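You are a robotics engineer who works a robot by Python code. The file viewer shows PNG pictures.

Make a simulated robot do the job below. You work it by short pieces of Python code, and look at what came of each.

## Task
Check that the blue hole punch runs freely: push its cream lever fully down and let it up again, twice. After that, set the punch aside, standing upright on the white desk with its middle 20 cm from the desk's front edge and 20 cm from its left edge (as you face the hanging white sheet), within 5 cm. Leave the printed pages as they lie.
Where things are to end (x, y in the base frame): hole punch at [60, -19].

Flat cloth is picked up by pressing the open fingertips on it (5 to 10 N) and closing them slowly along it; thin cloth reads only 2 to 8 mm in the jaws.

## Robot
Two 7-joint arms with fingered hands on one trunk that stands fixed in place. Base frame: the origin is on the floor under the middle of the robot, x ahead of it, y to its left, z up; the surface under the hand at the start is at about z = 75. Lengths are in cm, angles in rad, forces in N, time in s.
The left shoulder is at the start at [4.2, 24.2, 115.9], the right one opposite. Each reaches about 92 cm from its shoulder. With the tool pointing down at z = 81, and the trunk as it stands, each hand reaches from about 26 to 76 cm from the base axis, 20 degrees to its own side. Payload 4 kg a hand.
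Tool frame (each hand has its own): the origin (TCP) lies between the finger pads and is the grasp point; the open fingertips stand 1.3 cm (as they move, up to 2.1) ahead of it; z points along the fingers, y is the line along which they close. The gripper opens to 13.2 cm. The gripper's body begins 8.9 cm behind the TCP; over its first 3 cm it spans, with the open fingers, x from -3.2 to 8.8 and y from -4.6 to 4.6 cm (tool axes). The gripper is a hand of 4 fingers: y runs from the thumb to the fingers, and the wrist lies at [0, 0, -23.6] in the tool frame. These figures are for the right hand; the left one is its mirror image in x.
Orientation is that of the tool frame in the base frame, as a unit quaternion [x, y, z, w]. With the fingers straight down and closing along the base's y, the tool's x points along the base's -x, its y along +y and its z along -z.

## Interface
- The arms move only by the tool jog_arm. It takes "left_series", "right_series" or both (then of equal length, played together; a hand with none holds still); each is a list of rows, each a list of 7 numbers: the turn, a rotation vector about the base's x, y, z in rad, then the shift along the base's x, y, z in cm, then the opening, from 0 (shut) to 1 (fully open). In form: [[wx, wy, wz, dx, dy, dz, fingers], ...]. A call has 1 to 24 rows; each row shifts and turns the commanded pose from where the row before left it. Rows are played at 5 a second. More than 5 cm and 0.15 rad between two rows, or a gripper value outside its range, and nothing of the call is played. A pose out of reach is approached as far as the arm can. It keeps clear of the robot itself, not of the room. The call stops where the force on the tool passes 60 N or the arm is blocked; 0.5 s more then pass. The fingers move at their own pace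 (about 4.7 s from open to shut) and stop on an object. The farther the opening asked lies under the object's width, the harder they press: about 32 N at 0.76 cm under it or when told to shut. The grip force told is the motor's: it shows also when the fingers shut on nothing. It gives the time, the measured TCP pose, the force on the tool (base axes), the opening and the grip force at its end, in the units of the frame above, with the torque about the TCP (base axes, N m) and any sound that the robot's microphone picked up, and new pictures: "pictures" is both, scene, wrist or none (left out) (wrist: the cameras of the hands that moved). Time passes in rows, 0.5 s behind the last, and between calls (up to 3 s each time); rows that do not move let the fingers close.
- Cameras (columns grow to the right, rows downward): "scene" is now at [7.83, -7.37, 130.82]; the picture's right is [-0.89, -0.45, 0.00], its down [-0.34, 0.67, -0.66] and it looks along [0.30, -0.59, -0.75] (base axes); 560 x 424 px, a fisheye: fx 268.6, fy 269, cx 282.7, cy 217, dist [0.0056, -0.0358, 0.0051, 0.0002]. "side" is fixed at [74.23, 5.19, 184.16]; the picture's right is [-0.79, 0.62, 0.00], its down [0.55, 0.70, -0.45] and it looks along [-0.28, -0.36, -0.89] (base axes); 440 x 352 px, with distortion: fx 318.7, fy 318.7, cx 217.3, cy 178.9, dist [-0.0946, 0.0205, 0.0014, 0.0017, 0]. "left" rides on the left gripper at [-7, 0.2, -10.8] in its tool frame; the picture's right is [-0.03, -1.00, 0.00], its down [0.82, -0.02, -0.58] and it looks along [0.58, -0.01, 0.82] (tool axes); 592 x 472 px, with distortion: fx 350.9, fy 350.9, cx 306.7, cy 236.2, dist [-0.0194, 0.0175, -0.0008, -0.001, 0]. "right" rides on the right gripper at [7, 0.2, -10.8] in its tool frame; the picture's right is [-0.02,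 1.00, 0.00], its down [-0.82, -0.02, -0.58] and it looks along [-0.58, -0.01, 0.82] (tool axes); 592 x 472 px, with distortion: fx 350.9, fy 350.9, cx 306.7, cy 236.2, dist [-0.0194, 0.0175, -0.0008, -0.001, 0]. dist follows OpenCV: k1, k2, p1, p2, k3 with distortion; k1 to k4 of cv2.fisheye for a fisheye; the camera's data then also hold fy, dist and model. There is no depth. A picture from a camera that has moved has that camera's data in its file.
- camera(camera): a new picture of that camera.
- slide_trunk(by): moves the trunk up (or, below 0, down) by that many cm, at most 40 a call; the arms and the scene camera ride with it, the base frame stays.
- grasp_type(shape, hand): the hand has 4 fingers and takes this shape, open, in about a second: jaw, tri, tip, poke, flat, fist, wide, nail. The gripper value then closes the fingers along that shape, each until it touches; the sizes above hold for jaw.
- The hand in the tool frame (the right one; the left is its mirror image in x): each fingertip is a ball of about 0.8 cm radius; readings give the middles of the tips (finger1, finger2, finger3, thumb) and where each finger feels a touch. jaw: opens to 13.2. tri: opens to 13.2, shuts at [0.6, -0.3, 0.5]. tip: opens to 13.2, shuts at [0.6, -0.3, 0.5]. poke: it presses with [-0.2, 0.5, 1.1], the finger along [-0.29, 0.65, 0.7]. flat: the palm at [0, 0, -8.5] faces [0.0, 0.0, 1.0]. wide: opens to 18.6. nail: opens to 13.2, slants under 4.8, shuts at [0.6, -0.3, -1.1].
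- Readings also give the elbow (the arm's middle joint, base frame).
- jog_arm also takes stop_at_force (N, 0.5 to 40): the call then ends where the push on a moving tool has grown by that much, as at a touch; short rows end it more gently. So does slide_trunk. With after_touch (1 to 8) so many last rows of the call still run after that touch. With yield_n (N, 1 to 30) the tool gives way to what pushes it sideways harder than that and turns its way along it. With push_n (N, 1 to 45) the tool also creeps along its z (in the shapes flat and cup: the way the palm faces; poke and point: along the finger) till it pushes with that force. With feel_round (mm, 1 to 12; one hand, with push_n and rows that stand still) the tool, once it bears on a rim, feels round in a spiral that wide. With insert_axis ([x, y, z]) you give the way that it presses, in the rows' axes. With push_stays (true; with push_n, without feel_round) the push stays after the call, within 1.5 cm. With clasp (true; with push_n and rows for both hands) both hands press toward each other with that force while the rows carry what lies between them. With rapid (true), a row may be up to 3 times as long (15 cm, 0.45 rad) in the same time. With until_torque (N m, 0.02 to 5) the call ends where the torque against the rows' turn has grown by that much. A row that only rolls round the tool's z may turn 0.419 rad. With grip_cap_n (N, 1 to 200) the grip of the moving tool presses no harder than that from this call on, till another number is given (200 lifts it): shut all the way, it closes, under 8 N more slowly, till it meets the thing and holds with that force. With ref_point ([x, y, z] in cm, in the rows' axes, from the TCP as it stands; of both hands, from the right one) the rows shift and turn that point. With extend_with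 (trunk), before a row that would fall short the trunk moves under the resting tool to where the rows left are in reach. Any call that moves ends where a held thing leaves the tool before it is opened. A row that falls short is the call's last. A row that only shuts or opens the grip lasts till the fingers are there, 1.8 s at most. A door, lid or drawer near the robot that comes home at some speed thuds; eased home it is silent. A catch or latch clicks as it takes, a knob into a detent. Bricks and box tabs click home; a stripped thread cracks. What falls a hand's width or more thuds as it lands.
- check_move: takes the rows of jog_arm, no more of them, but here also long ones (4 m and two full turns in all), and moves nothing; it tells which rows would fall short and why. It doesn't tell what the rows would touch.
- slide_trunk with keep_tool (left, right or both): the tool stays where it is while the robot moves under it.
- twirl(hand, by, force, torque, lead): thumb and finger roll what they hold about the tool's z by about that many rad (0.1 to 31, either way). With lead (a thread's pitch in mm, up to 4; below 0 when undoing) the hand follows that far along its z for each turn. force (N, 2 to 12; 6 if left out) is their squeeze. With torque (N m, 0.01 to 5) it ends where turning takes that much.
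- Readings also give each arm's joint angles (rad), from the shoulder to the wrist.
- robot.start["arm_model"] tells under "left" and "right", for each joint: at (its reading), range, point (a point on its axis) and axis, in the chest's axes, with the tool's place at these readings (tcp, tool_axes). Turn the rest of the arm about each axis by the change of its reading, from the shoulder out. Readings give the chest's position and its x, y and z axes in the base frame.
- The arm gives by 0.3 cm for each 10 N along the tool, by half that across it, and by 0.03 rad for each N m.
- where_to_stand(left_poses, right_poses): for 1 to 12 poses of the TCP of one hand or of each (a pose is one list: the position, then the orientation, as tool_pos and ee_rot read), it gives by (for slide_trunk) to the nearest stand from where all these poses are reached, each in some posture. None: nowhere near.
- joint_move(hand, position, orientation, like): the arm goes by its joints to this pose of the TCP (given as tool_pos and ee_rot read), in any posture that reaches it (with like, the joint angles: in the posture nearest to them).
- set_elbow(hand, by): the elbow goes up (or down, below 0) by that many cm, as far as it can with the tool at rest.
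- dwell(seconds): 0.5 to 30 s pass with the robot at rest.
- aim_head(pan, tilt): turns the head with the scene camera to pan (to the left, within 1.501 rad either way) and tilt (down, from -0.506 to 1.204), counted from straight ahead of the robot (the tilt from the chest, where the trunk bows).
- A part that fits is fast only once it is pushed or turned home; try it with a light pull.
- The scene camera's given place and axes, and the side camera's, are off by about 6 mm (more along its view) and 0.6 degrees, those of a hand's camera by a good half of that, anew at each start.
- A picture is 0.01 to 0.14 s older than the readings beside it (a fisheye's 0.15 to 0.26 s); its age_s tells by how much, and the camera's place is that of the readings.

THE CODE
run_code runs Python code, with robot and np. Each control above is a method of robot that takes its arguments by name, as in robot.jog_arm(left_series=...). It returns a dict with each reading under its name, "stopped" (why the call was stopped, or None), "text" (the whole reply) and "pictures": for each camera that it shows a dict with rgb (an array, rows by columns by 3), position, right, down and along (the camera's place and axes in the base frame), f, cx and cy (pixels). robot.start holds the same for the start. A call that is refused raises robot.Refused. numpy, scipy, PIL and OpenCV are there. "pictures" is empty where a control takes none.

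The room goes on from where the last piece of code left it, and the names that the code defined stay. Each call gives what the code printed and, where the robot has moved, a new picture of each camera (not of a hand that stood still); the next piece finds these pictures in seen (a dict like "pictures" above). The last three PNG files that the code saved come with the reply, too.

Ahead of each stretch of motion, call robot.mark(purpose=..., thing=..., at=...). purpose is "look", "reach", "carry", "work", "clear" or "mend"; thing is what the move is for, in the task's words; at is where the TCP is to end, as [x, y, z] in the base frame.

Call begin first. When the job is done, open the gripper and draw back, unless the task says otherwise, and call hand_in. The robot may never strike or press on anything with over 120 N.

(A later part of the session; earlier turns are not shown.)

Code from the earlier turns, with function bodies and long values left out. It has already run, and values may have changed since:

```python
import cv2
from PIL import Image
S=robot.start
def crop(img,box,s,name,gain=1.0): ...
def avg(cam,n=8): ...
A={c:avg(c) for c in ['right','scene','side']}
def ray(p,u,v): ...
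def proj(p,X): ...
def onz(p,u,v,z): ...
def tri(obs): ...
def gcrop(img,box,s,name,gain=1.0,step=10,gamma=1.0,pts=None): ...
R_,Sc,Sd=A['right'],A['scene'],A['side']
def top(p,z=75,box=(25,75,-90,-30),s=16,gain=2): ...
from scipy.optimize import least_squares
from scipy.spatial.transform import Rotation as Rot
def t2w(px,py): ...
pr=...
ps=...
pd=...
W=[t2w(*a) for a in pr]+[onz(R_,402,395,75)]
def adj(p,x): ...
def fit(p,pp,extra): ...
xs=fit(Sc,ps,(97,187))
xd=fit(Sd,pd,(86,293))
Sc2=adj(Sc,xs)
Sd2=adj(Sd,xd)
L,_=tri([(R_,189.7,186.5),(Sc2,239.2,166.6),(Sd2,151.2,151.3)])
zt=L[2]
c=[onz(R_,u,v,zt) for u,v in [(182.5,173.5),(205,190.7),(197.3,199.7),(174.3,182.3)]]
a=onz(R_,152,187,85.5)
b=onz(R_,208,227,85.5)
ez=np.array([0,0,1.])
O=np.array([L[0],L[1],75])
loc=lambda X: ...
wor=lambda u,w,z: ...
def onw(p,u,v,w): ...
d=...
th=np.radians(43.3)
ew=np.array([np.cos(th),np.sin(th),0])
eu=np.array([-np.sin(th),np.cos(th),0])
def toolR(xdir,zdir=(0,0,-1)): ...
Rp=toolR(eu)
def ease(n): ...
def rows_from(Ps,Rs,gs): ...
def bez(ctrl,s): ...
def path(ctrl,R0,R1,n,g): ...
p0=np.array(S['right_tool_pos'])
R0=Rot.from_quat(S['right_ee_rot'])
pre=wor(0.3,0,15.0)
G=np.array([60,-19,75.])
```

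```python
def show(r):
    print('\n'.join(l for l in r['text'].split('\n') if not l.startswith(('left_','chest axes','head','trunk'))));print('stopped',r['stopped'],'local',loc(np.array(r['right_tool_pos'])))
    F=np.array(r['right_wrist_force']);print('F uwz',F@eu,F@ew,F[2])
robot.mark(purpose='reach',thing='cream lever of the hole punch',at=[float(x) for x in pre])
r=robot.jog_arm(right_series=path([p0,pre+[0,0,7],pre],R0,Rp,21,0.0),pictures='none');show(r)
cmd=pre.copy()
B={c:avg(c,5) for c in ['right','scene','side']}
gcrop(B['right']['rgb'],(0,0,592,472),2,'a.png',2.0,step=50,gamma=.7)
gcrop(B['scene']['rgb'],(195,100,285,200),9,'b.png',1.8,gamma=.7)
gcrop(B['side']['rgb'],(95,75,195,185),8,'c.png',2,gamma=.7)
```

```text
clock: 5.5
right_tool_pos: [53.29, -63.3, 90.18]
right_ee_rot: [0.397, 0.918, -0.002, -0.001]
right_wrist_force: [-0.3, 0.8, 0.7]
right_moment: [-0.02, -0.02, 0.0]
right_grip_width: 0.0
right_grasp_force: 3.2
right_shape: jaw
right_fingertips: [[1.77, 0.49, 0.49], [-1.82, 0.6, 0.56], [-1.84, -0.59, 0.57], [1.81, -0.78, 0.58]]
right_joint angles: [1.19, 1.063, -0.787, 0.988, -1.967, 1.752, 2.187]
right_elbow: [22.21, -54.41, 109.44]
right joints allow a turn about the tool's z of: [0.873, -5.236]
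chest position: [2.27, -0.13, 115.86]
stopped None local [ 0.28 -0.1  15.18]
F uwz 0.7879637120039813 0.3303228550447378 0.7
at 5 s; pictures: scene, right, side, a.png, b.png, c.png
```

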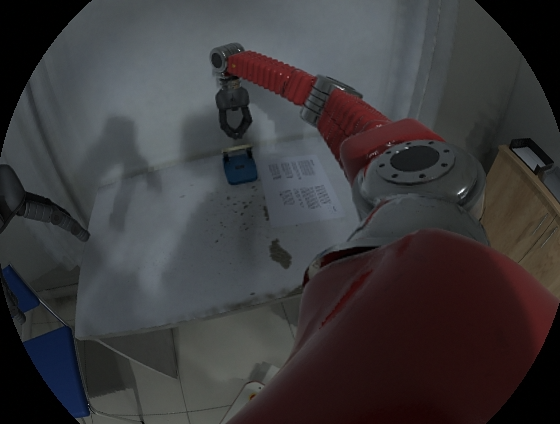

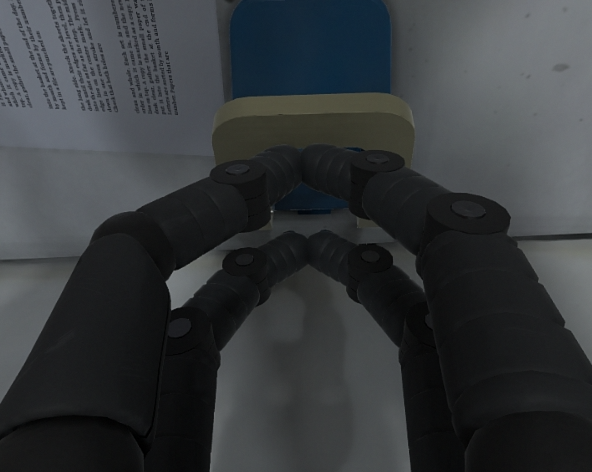

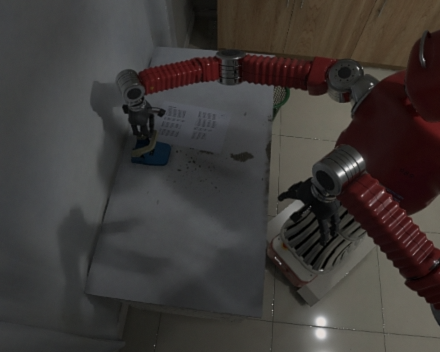

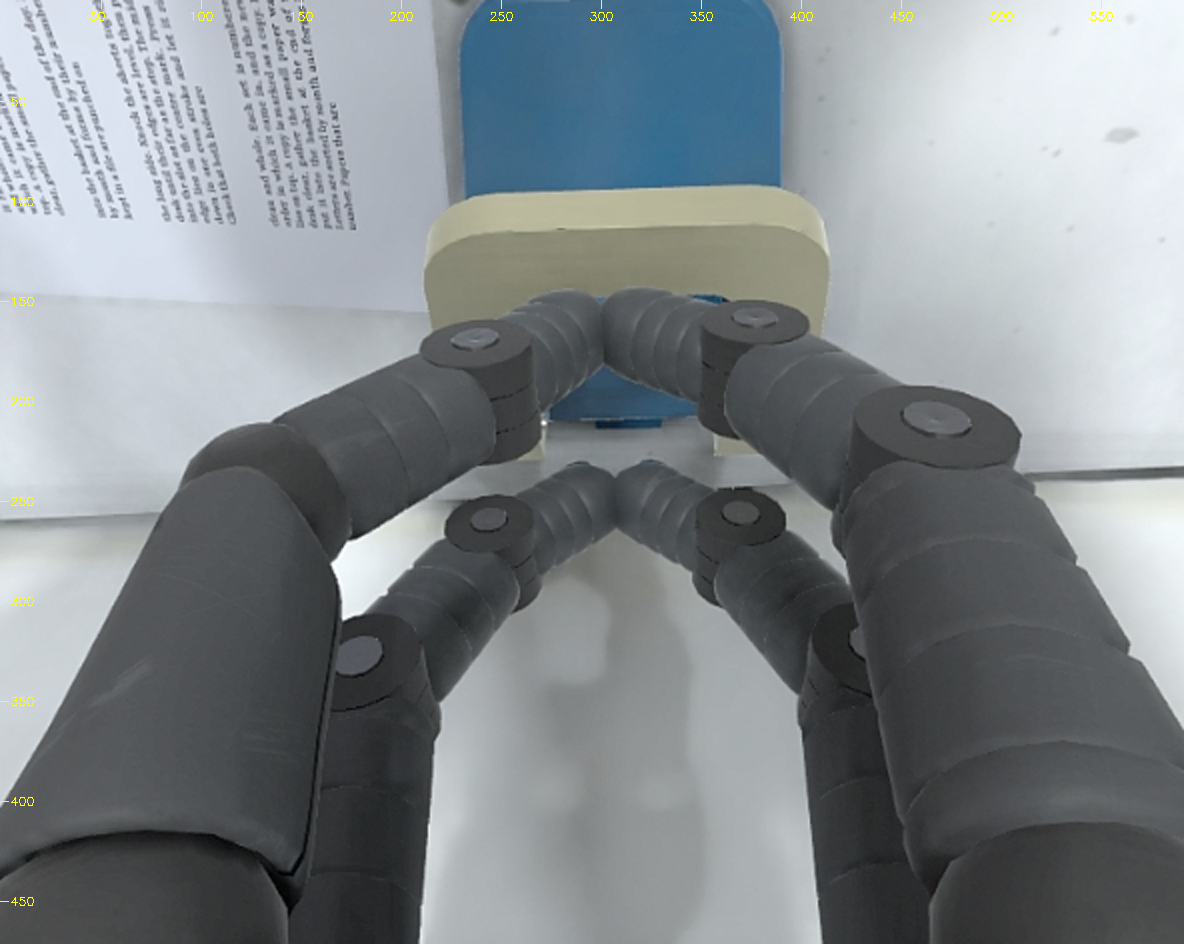

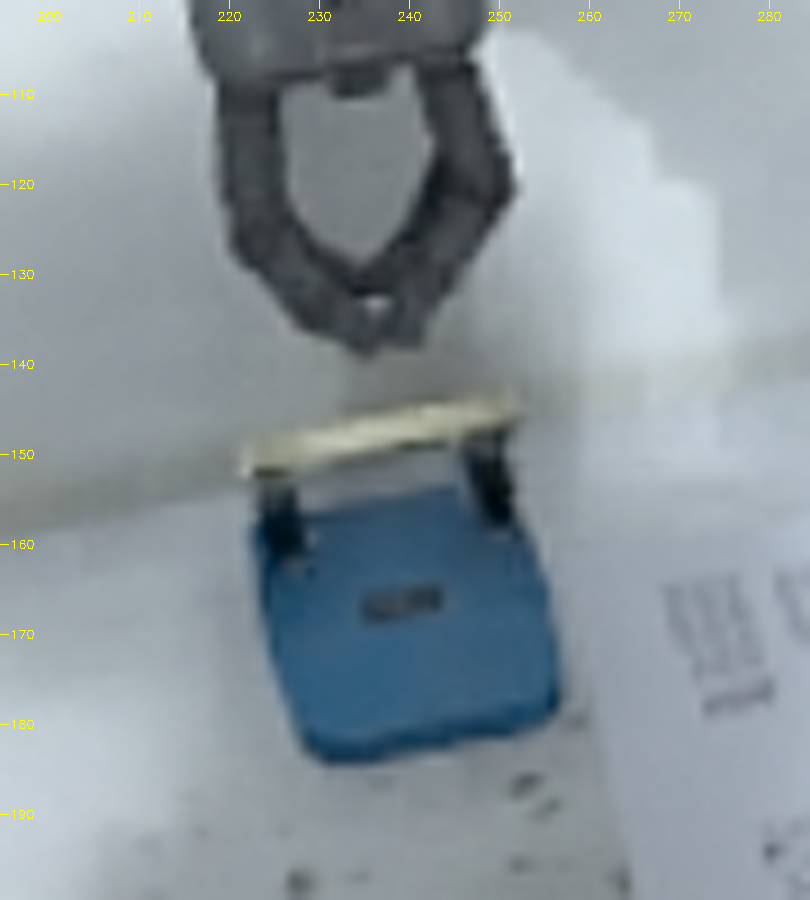

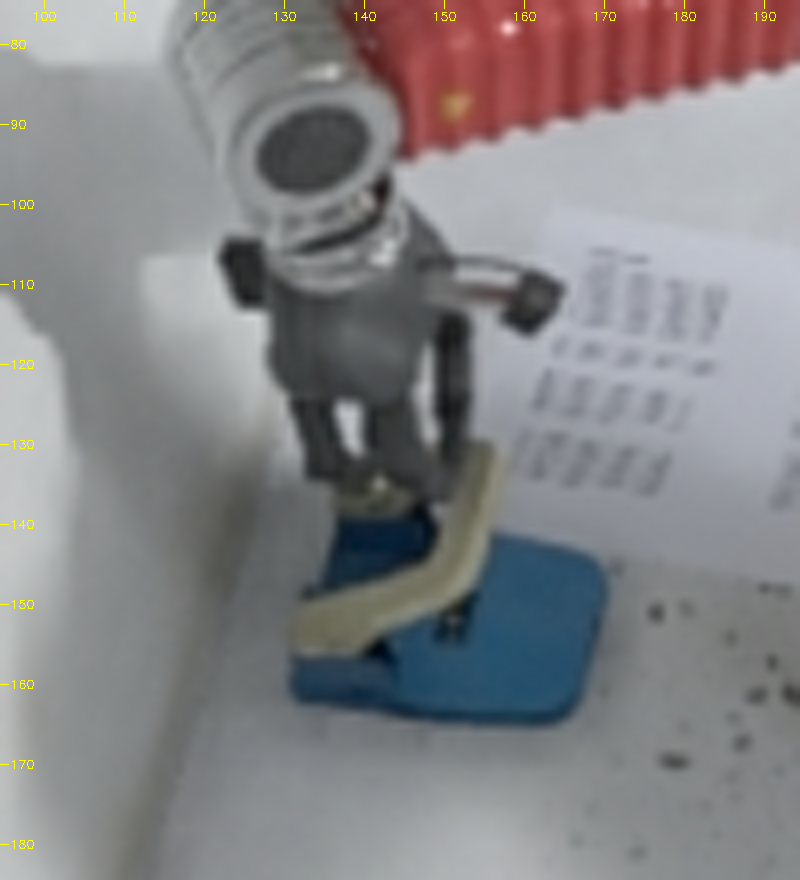

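```python
Rb=B['right']
def line_uz(obs):
    M=[];b=[]
    for p,u,v in obs:
        o,d=ray(p,u,v);ol=loc(o);dl=np.array([d@eu,d[2]]);n=np.array([-dl[1],dl[0]]);n/=np.linalg.norm(n)
        M.append(n);b.append(n@ol[[0,2]])
    x=np.linalg.lstsq(np.array(M),np.array(b),rcond=None)[0];return x,np.array(M)@x-b
print('front low',line_uz([(R_,180,207),(Rb,315,93.5)]),line_uz([(R_,180,207),(Rb,315,93.5),(Sc2,237.5,149.2)]))
print('front top',line_uz([(R_,175,212.5),(Rb,315,113)]),line_uz([(R_,175,212.5),(Rb,315,113),(Sc2,237,145.4)]))
print('inner',line_uz([(R_,168,221.5),(Rb,301,147.5)]),line_uz([(R_,168,221.5),(Rb,301,147.5),(Sd2,150.5,139)]))
print('back in L',tri([(R_,170.5,253.5),(Sd2,131.5,150.5),(Rb,356,227)]))
print('paper corner',tri([(R_,128,162.5),(Rb,223,155.5)]))
print('speck',tri([(R_,299.5,144),(Rb,560,67)]))
print([loc(onz(Rb,u,v,86.2)) for u,v in [(211.5,136),(414,130)]])
print([loc(onz(Rb,u,v,80.9)) for u,v in [(270,229),(356,227)]])
print([loc(onz(Rb,u,v,76.6)) for u,v in [(229,40),(390,40),(232,95),(389,88),(314,209)]])
print('paper edge',[loc(onz(Rb,u,v,75)) for u,v in [(214,2),(222,95)]])
gcrop(Rb['rgb'],(200,80,430,250),5,'a.png',2.0,step=20,gamma=.8)
```

```text
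front low (array([ 3.87, 11.36]), array([-0., -0.])) (array([ 3.74, 11.01]), array([ 0.1 , -0.05, -0.05]))
front top (array([ 3.13, 11.43]), array([0., 0.])) (array([ 3.37, 12.  ]), array([-0.14,  0.08,  0.08]))
inner (array([ 1.5 , 10.96]), array([0., 0.])) (array([ 1.47, 10.92]), array([ 0.  , -0.01,  0.01]))
back in L (array([ 60.12, -65.94,  80.69]), [0.05, 0.03, 0.06])
paper corner (array([ 50.72, -69.97,  75.92]), [0.02, 0.02])
speck (array([ 47.99, -53.06,  92.77]), [5.71, 5.71])
[array([ 2.2 , -4.16, 11.2 ]), array([ 2.26,  4.52, 11.2 ])]
[array([-6.24, -2.84,  5.9 ]), array([-6.2 ,  3.09,  5.9 ])]
[array([ 4.87, -4.8 ,  1.6 ]), array([4.63, 5.06, 1.6 ]), array([ 1.66, -5.09,  1.6 ]), array([1.85, 5.29, 1.6 ]), array([-7.26,  0.23,  1.6 ])]
paper edge [array([ 6.79, -5.74,  0.  ]), array([ 1.31, -6.14,  0.  ])]
at 5 s; pictures: a.png
```

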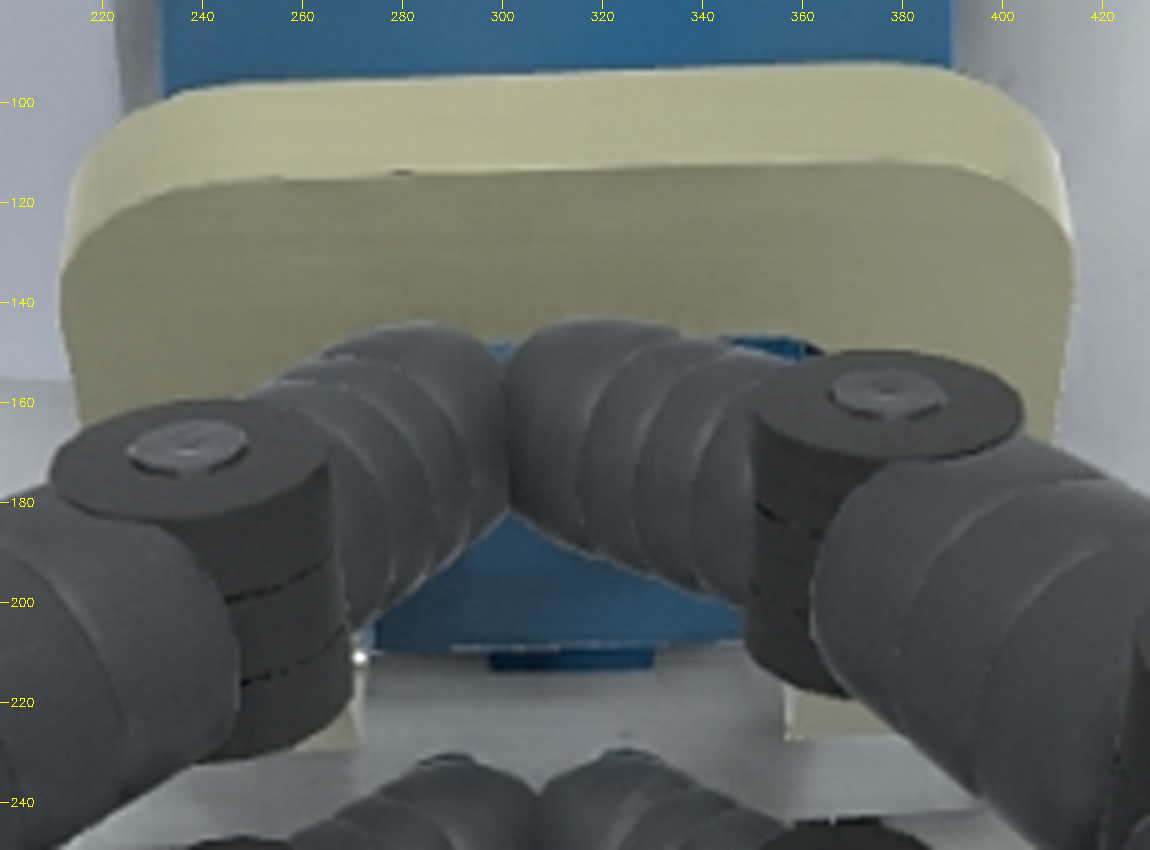

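```python
H=np.array([-5.2,5.2]);b0=np.array([2.22,12.3])
def arc(deg):
    a=-np.radians(deg);d=b0-H
    b=H+np.array([d[0]*np.cos(a)-d[1]*np.sin(a),d[0]*np.sin(a)+d[1]*np.cos(a)])
    return wor(b[0]-1.79,0.2,b[1]+0.53)
Ps=[cmd,(cmd+arc(0))/2]+[arc(d) for d in np.arange(0,43,2.5)]
robot.mark(purpose='work',thing='cream lever of the hole punch',at=[float(x) for x in arc(33)])
r=robot.jog_arm(right_series=rows_from(Ps,[Rp]*len(Ps),[0]*len(Ps)),stop_at_force=25,pictures='none');show(r)
def look(n=4):
    B={c:avg(c,n) for c in ['right','scene','side']}
    gcrop(B['right']['rgb'],(0,0,592,472),2,'a.png',2.0,step=50,gamma=.7)
    gcrop(B['scene']['rgb'],(195,100,285,200),9,'b.png',1.8,gamma=.7)
    gcrop(B['side']['rgb'],(95,75,195,185),8,'c.png',2,gamma=.7)
    return B
C=look()
print([(d,loc(arc(d))) for d in range(0,45,5)])
```

```text
clock: 10.4
right_tool_pos: [51.49, -61.08, 82.81]
right_ee_rot: [0.397, 0.918, 0.001, -0.002]
right_wrist_force: [-1.7, -0.7, 5.4]
right_moment: [0.09, 0.06, -0.04]
right_grip_width: 0.0
right_grasp_force: 31.5
right_shape: jaw
right_fingertips: [[1.75, 0.33, 0.48], [-1.81, 0.36, 0.35], [-1.8, -0.4, 0.37], [1.79, -0.52, 0.41]]
right_joint angles: [0.979, 1.11, -0.778, 1.127, -1.894, 1.602, 2.285]
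right_elbow: [19.5, -54.76, 106.5]
right joints allow a turn about the tool's z of: [0.698, -5.236]
chest position: [2.29, -0.05, 116.01]
heard: thud
stopped in row 19 (right hand): the force on the tool changed by as much as was asked; the commanded pose now lies on the row's line, as far along as the tool got
stopped stopped in row 19 (right hand): the force on the tool changed by as much as was asked; the commanded pose now lies on the row's line, as far along as the tool got local [3.13 0.12 7.81]
F uwz 0.656450269616492 -1.717286535066421 5.4
[(0, array([ 0.43,  0.2 , 12.83])), (5, array([ 1.02,  0.2 , 12.16])), (10, array([ 1.55,  0.2 , 11.43])), (15, array([ 2.01,  0.2 , 10.67])), (20, array([2.41, 0.2 , 9.86])), (25, array([2.74, 0.2 , 9.03])), (30, array([2.99, 0.2 , 8.17])), (35, array([3.16, 0.2 , 7.29])), (40, array([3.26, 0.2 , 6.4 ]))]
at 10 s; pictures: scene, right, side, a.png, b.png, c.png
```

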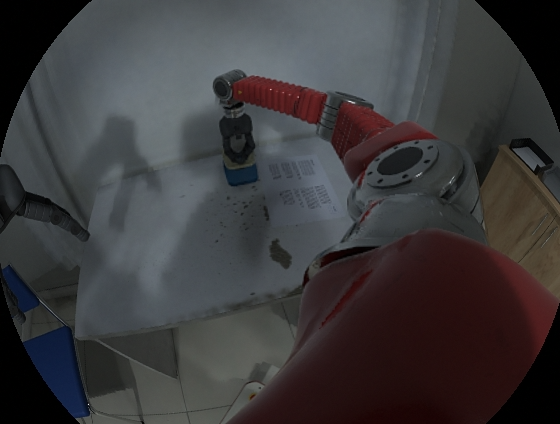

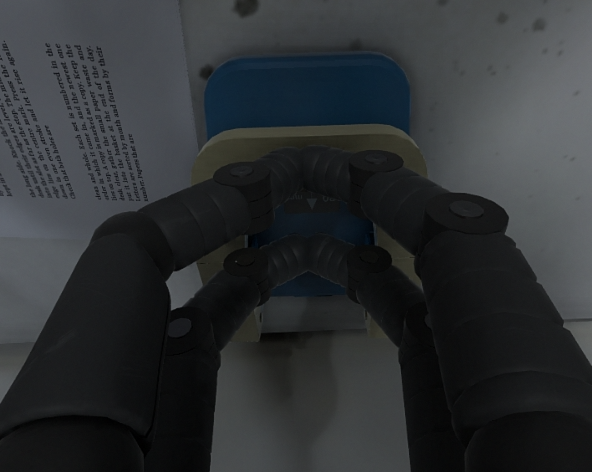

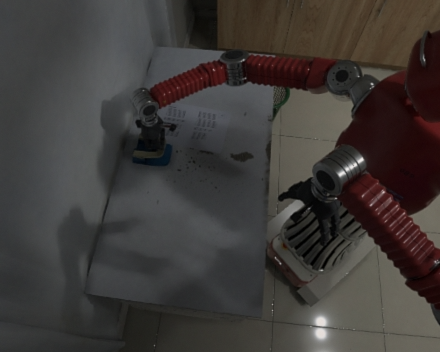

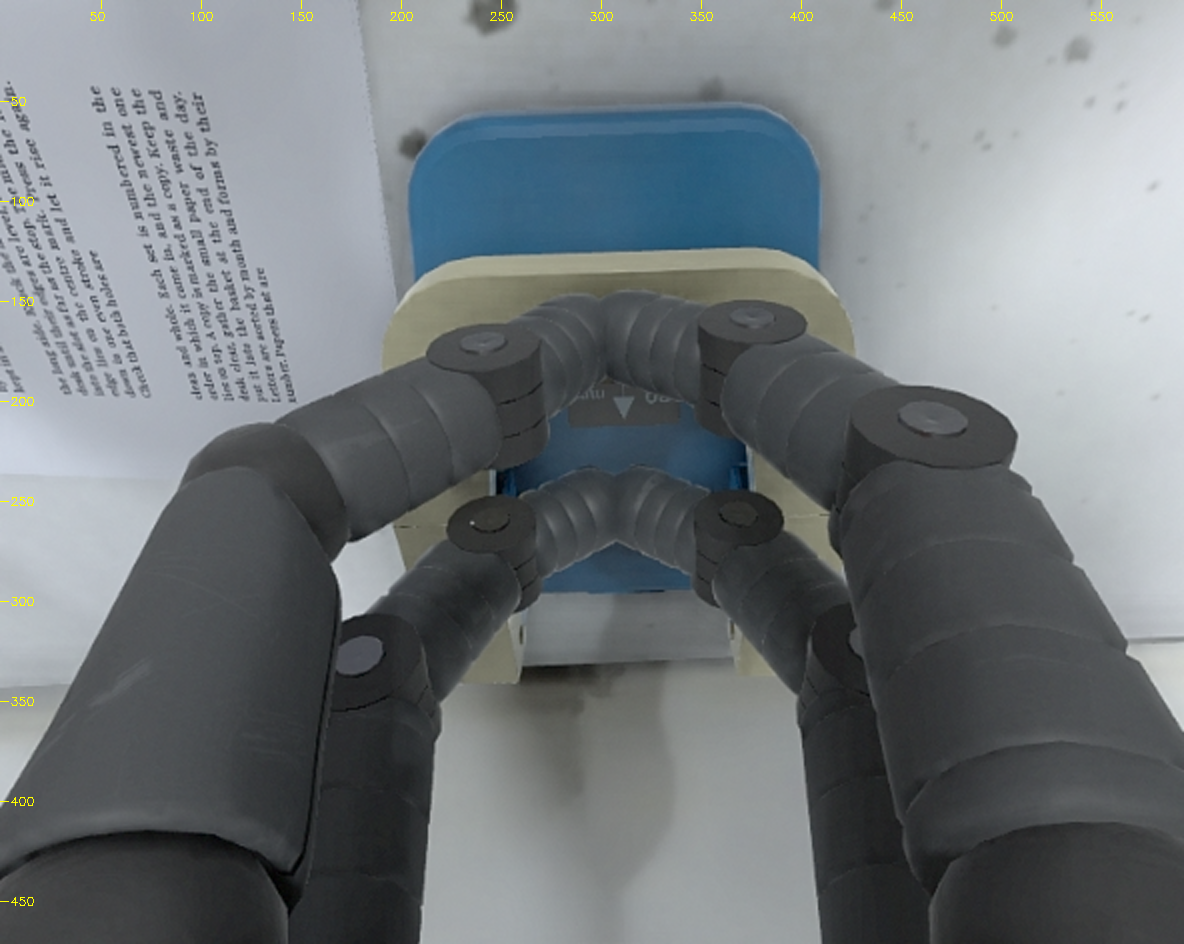

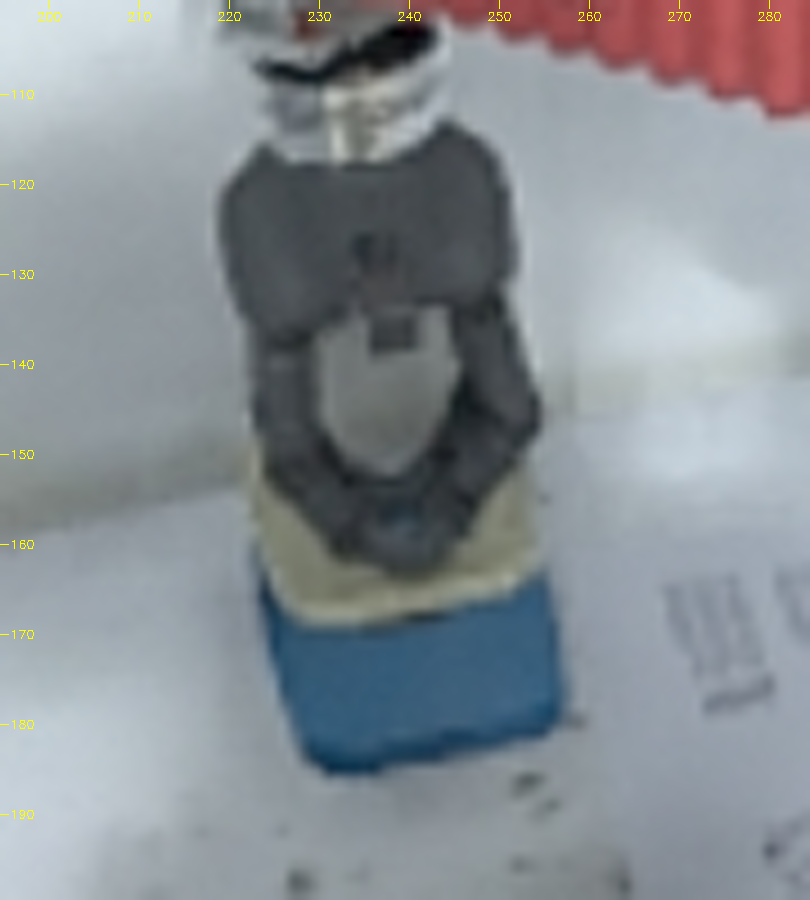

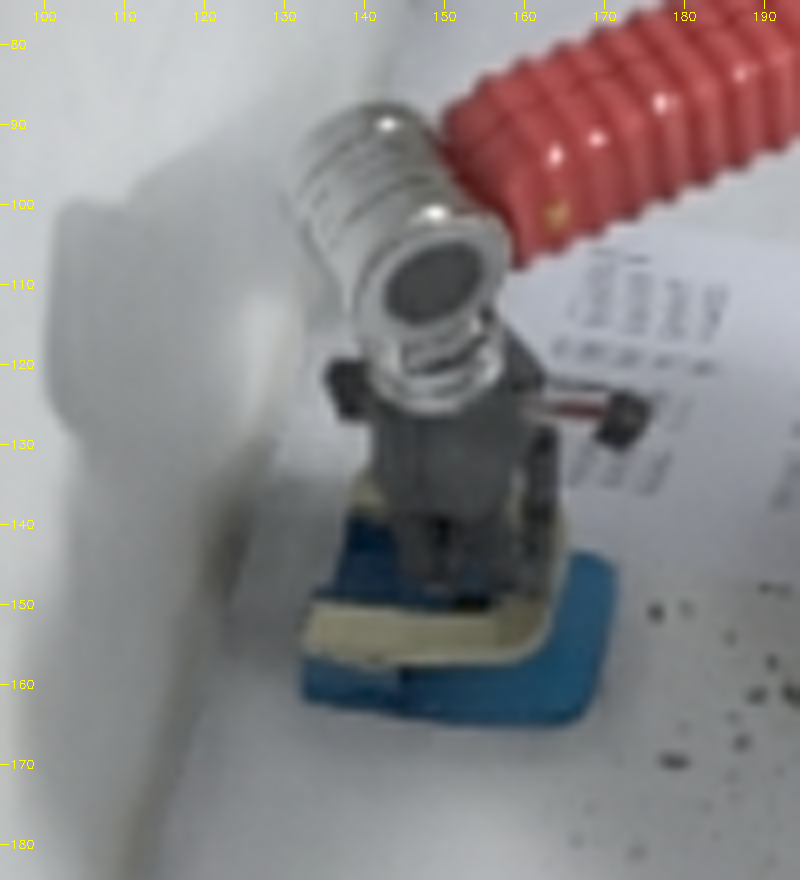

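```python
pb=np.array(r['right_tool_pos'])
robot.mark(purpose='work',thing='cream lever of the hole punch',at=[float(x) for x in pb])
r=robot.jog_arm(right_series=[[0,0,0,0,0,-.3,0]]*3+[[0,0,0,0,0,0,0]],pictures='none');show(r)
C2=look()
```

```text
clock: 11.3
right_tool_pos: [51.46, -61.02, 82.74]
right_ee_rot: [0.397, 0.918, 0.001, 0.001]
right_wrist_force: [0.9, -1.5, 18.8]
right_moment: [0.22, 0.24, 0.02]
right_grip_width: 0.0
right_grasp_force: 32.2
right_shape: jaw
right_fingertips: [[1.75, 0.33, 0.48], [-1.81, 0.36, 0.35], [-1.8, -0.4, 0.37], [1.79, -0.52, 0.41]]
right_joint angles: [0.972, 1.11, -0.777, 1.131, -1.895, 1.593, 2.288]
right_elbow: [19.04, -55.03, 107.07]
right joints allow a turn about the tool's z of: [0.698, -5.236]
chest position: [2.12, 0.11, 115.95]
stopped None local [3.19 0.13 7.74]
F uwz -1.7088956541204543 -0.3737320474995747 18.8
at 11 s; pictures: scene, side, a.png, b.png, c.png
```

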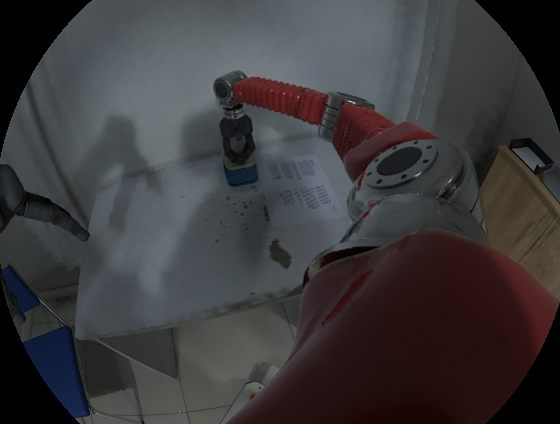

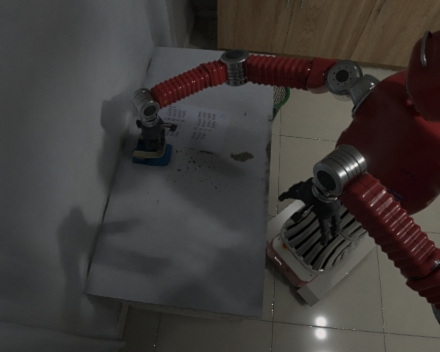

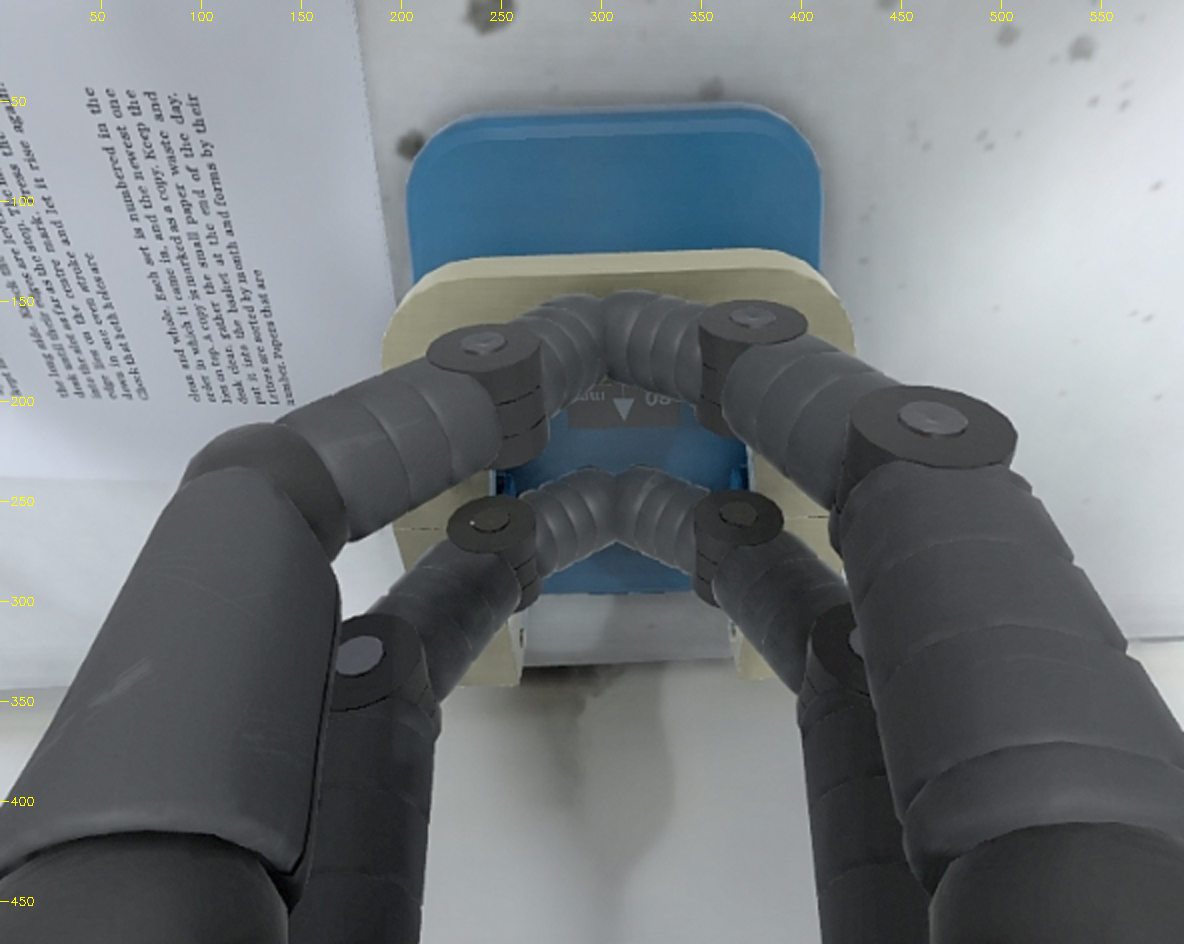

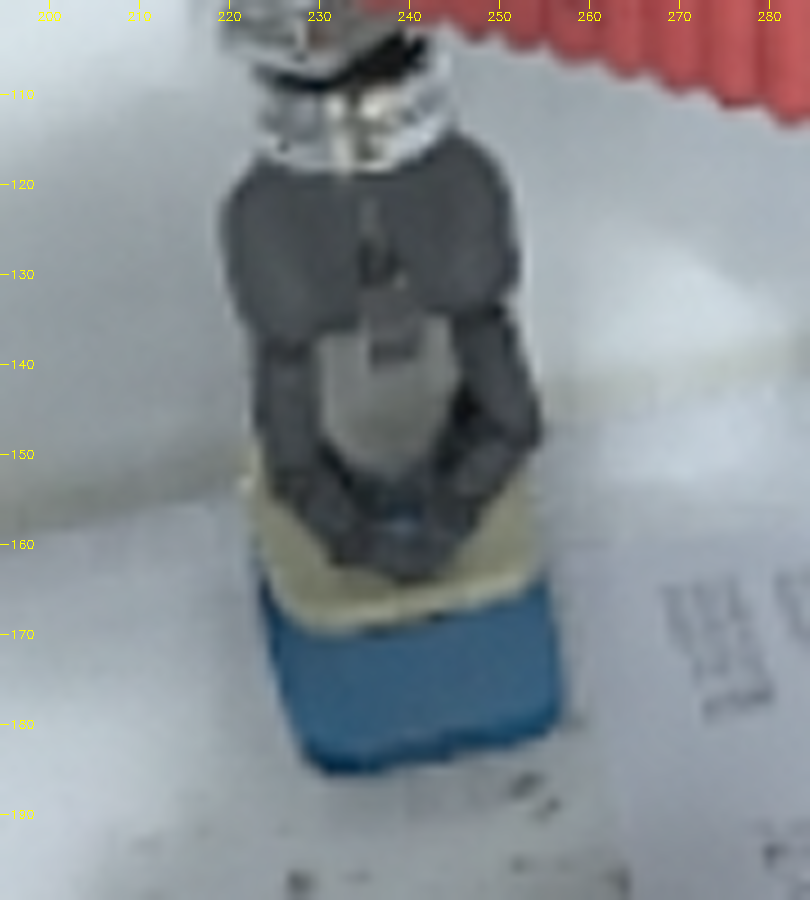

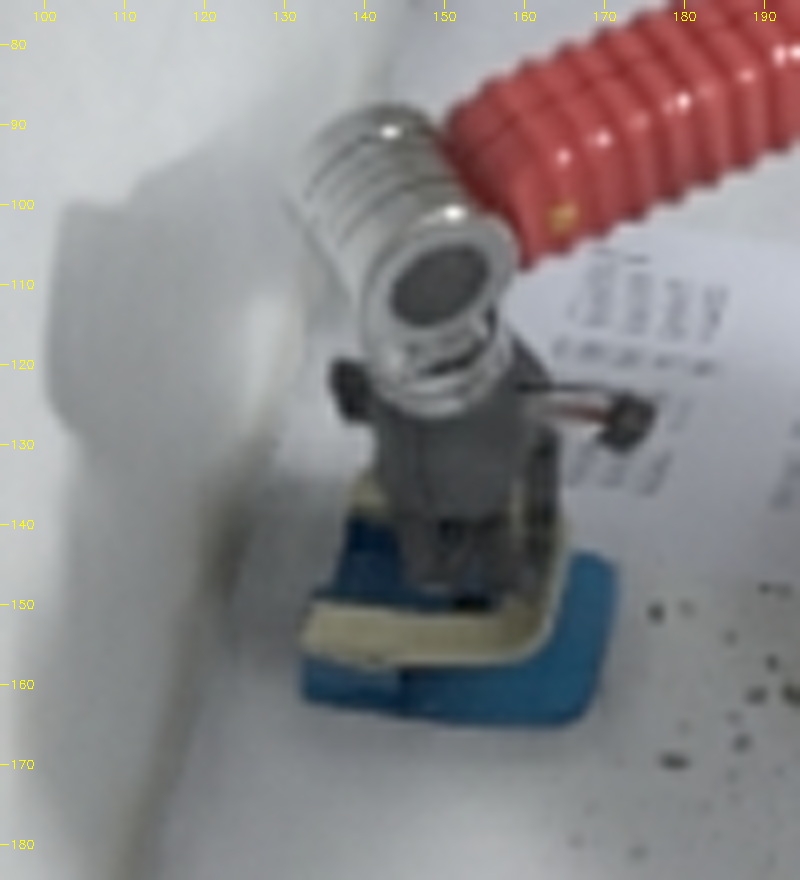

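```python
Rc=C2['right']
print('hinge',onw(Rc,260,318,-2.84),onw(Rc,366,315,3.09))
print('back top',onw(Rc,259,342,-2.84),onw(Rc,368,338.5,3.09))
print('front sides',onw(Rc,191,180,-4.2),onw(Rc,427,173,4.52))
print('front top',[loc(onz(Rc,310,136.5,z)) for z in (81,81.5,82)])
print('label',[loc(onz(Rc,u,v,76.6)) for u,v in [(283,214),(339,212),(310,296)]], [loc(x) for x in c])
gcrop(Rc['rgb'],(170,100,450,360),4,'a.png',2.5,step=20,gamma=.8)
```

```text
hinge [-5.16 -2.84  4.86] [-4.42  3.09  5.45]
back top [-5.82 -2.84  6.02] [-5.04  3.09  6.54]
front sides [ 4.49 -4.2   6.68] [4.55 4.52 6.73]
front top [array([5.77, 0.26, 6.  ]), array([5.95, 0.26, 6.5 ]), array([6.12, 0.26, 7.  ])]
label [array([-0.22, -1.36,  1.6 ]), array([-0.18,  1.8 ,  1.6 ]), array([-6.74,  0.02,  1.6 ])] [array([ 0.83, -1.48,  1.59]), array([0.85, 1.59, 1.59]), array([-0.78,  1.65,  1.59]), array([-0.77, -1.53,  1.59])]
at 11 s; pictures: a.png
```

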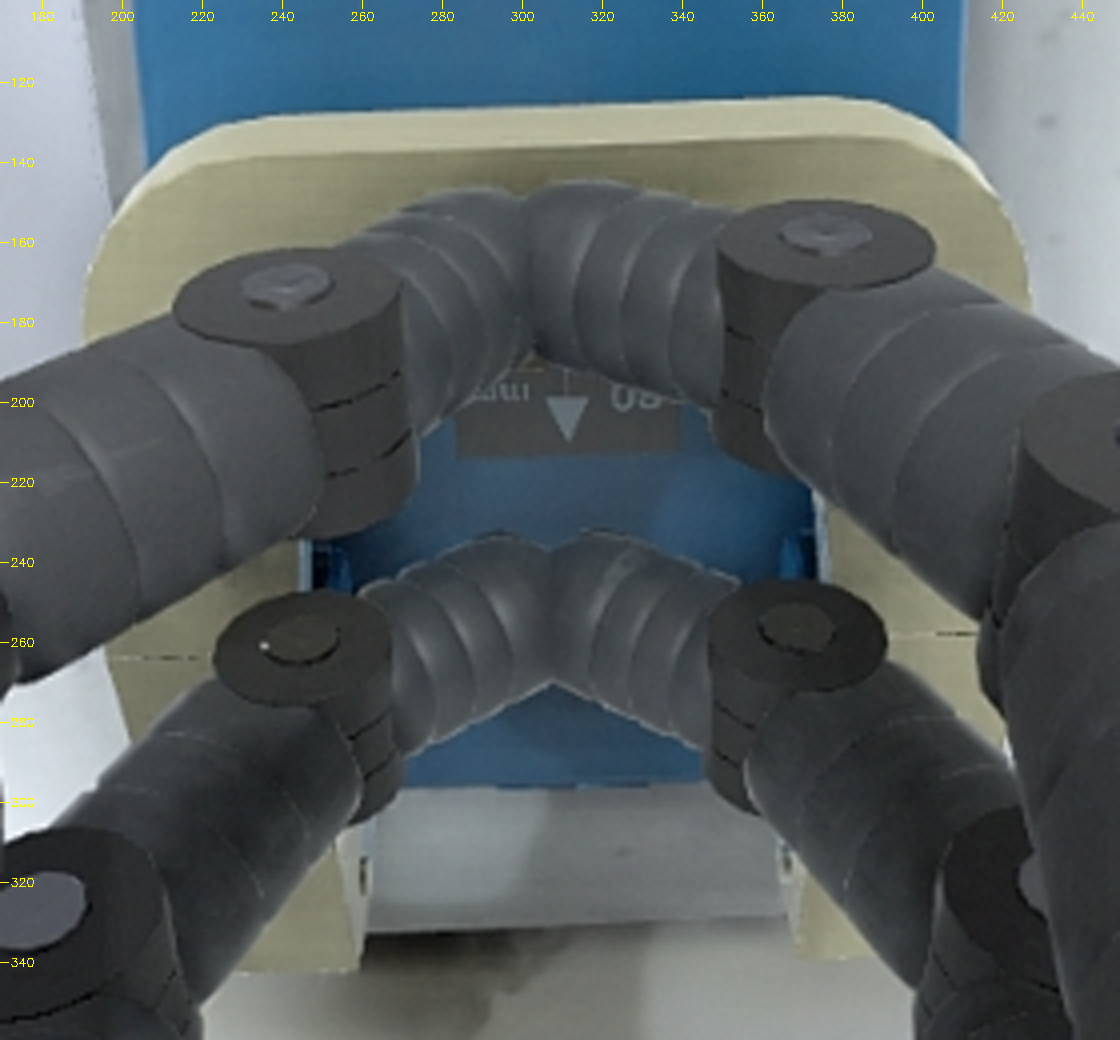

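```python
H=np.array([-4.8,5.15])
def arc2(deg):
    a=np.radians(deg);s=9.75+.85*a;n=2.15
    b=H+np.array([s*np.cos(a)-n*np.sin(a),s*np.sin(a)+n*np.cos(a)])
    return wor(b[0]-1.78,0.17,b[1]+0.5)
cmd=arc2(0)-[0,0,1.2]
Ps=[cmd,arc2(0)-[0,0,.7]]+[arc2(d) for d in (0,5,10,15,20,24.5,28.5,32)]+[arc2(32)+[0,0,.6],arc2(32)+[0,0,1.0]]
robot.mark(purpose='work',thing='cream lever of the hole punch',at=[float(x) for x in Ps[-1]])
r=robot.jog_arm(right_series=rows_from(Ps,[Rp]*len(Ps),[0]*len(Ps)),pictures='none');show(r);print(loc(Ps[-1]))
D=look()
print(proj(D['right'],[wor(3.37+.55,.2,12.0),wor(3.74+.55,.2,11.0)]))
```

```text
clock: 14.0
right_tool_pos: [52.82, -62.66, 88.79]
right_ee_rot: [0.396, 0.918, -0.001, 0.001]
right_wrist_force: [-0.1, 0.0, -0.2]
right_moment: [-0.02, 0.01, 0.01]
right_grip_width: 0.0
right_grasp_force: 29.7
right_shape: jaw
right_fingertips: [[1.75, 0.33, 0.48], [-1.81, 0.36, 0.35], [-1.8, -0.4, 0.37], [1.79, -0.52, 0.41]]
right_joint angles: [1.136, 1.086, -0.778, 1.047, -1.943, 1.724, 2.225]
right_elbow: [21.06, -54.5, 108.89]
right joints allow a turn about the tool's z of: [0.698, -5.236]
chest position: [2.22, -0.01, 115.86]
stopped None local [ 1.06 -0.   13.79]
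F uwz 0.06858183529273762 -0.07277727576572106 -0.2
[ 0.95  0.17 13.89]
[[307.2  126.43]
 [307.   108.29]]
at 14 s; pictures: scene, right, side, a.png, b.png, c.png
```

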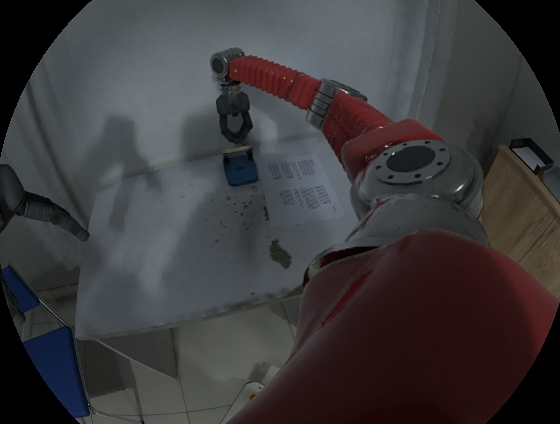

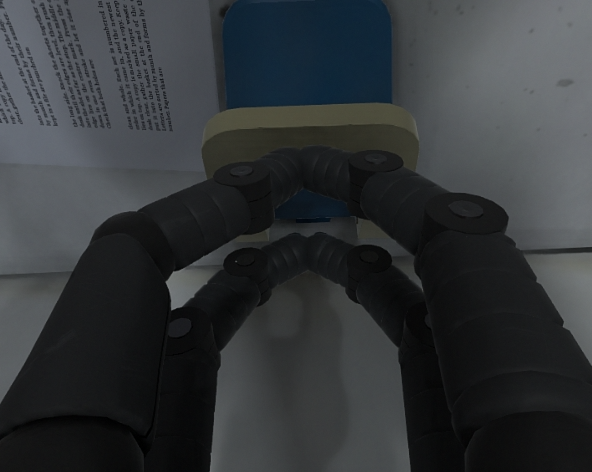

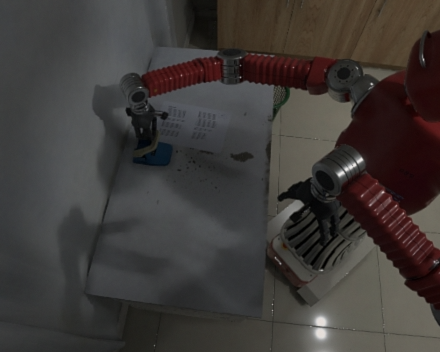

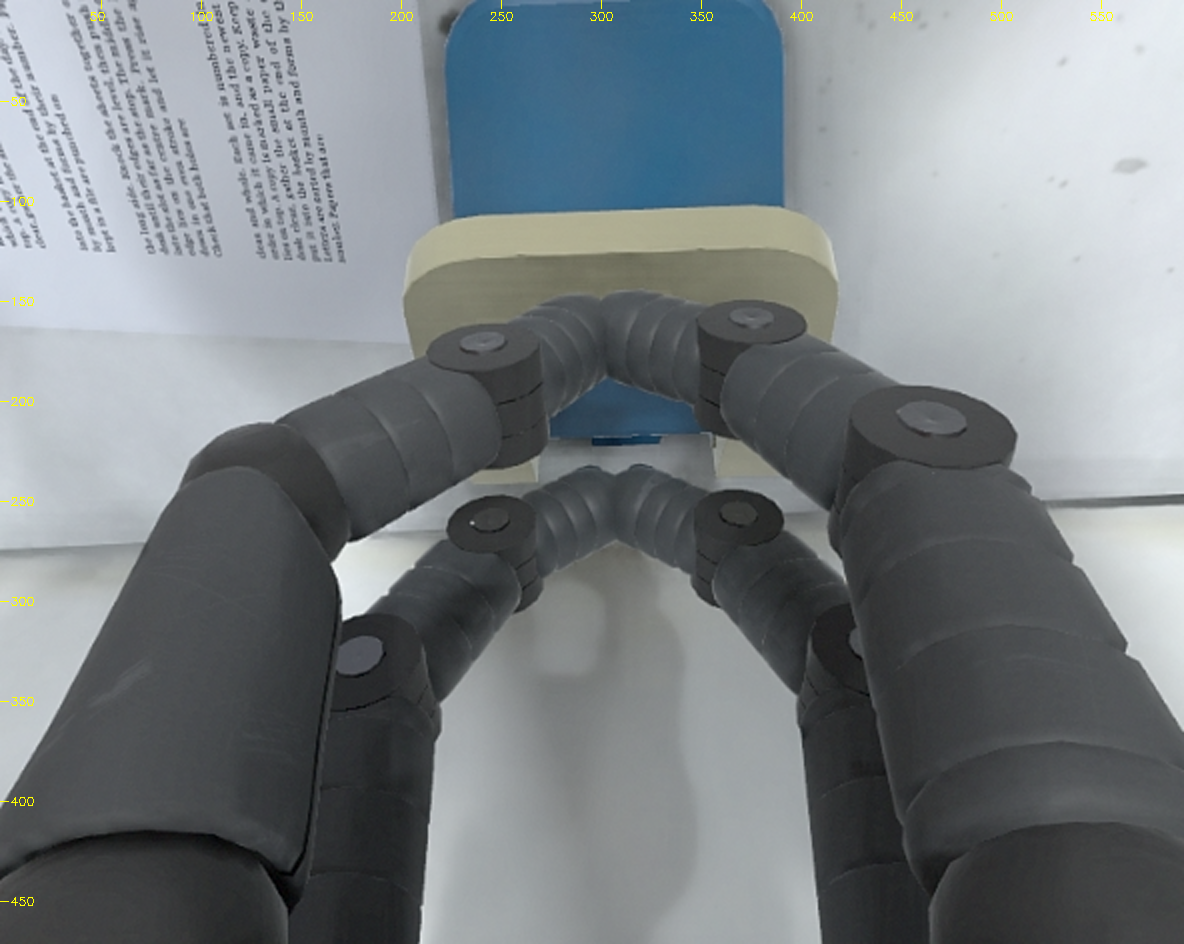

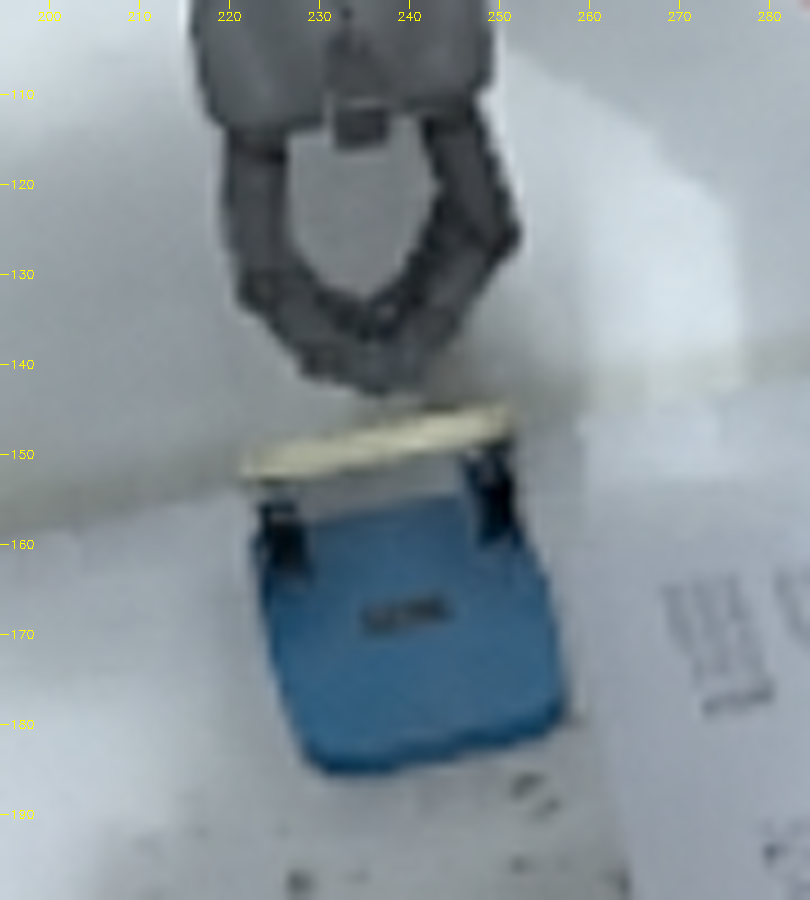

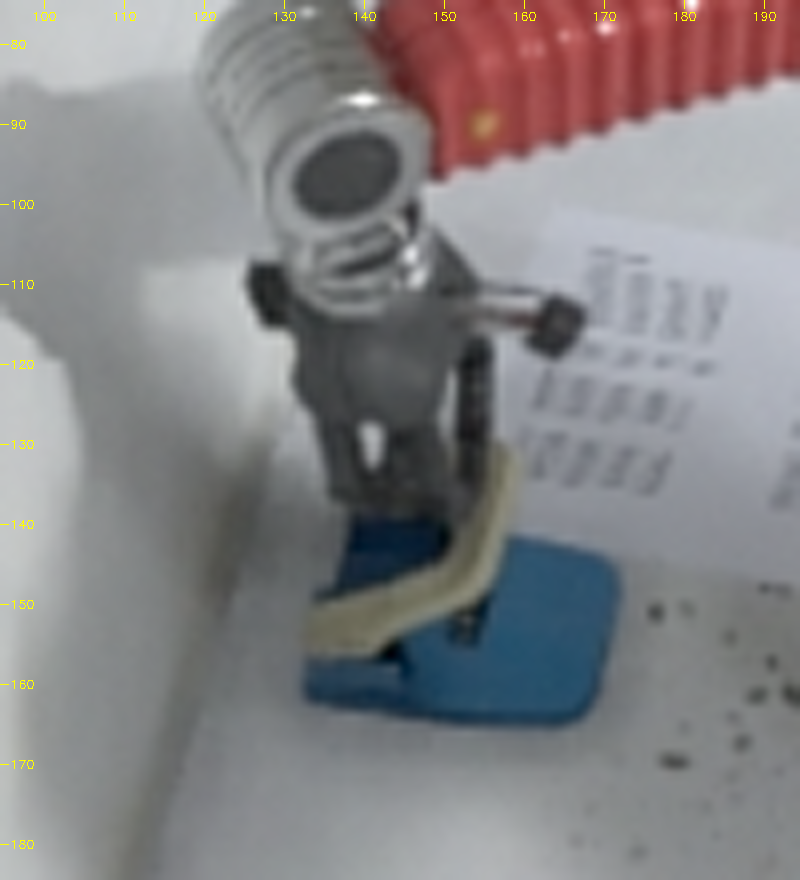

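```python
cmd=Ps[-1]
Ps=[cmd,arc2(32)+[0,0,.55]]+[arc2(d) for d in (32,28,23.5,19,14.5,10,6,3,1)]+[arc2(0)-[0,0,z] for z in (.15,.45,.75,1.0,1.25,1.25)]
robot.mark(purpose='work',thing='cream lever of the hole punch',at=[float(x) for x in arc2(0)])
r=robot.jog_arm(right_series=rows_from(Ps,[Rp]*len(Ps),[0]*len(Ps)),pictures='none');show(r);cmd=Ps[-1]
E=look()
```

```text
clock: 17.3
right_tool_pos: [51.3, -61.08, 82.75]
right_ee_rot: [0.396, 0.918, 0.001, 0.0]
right_wrist_force: [-0.5, 1.4, 21.6]
right_moment: [0.21, 0.32, -0.01]
right_grip_width: 0.0
right_grasp_force: 32.1
right_shape: jaw
right_fingertips: [[1.75, 0.33, 0.48], [-1.81, 0.36, 0.35], [-1.8, -0.4, 0.37], [1.83, -0.58, 0.48]]
right_joint angles: [0.97, 1.112, -0.775, 1.133, -1.892, 1.595, 2.288]
right_elbow: [19.12, -54.66, 106.3]
right joints allow a turn about the tool's z of: [0.698, -5.236]
chest position: [2.0, 0.16, 115.93]
heard: thud
stopped None local [ 3.26 -0.02  7.75]
F uwz 1.3617910371837827 0.5962593152697213 21.6
at 17 s; pictures: scene, right, side, a.png, b.png, c.png
```

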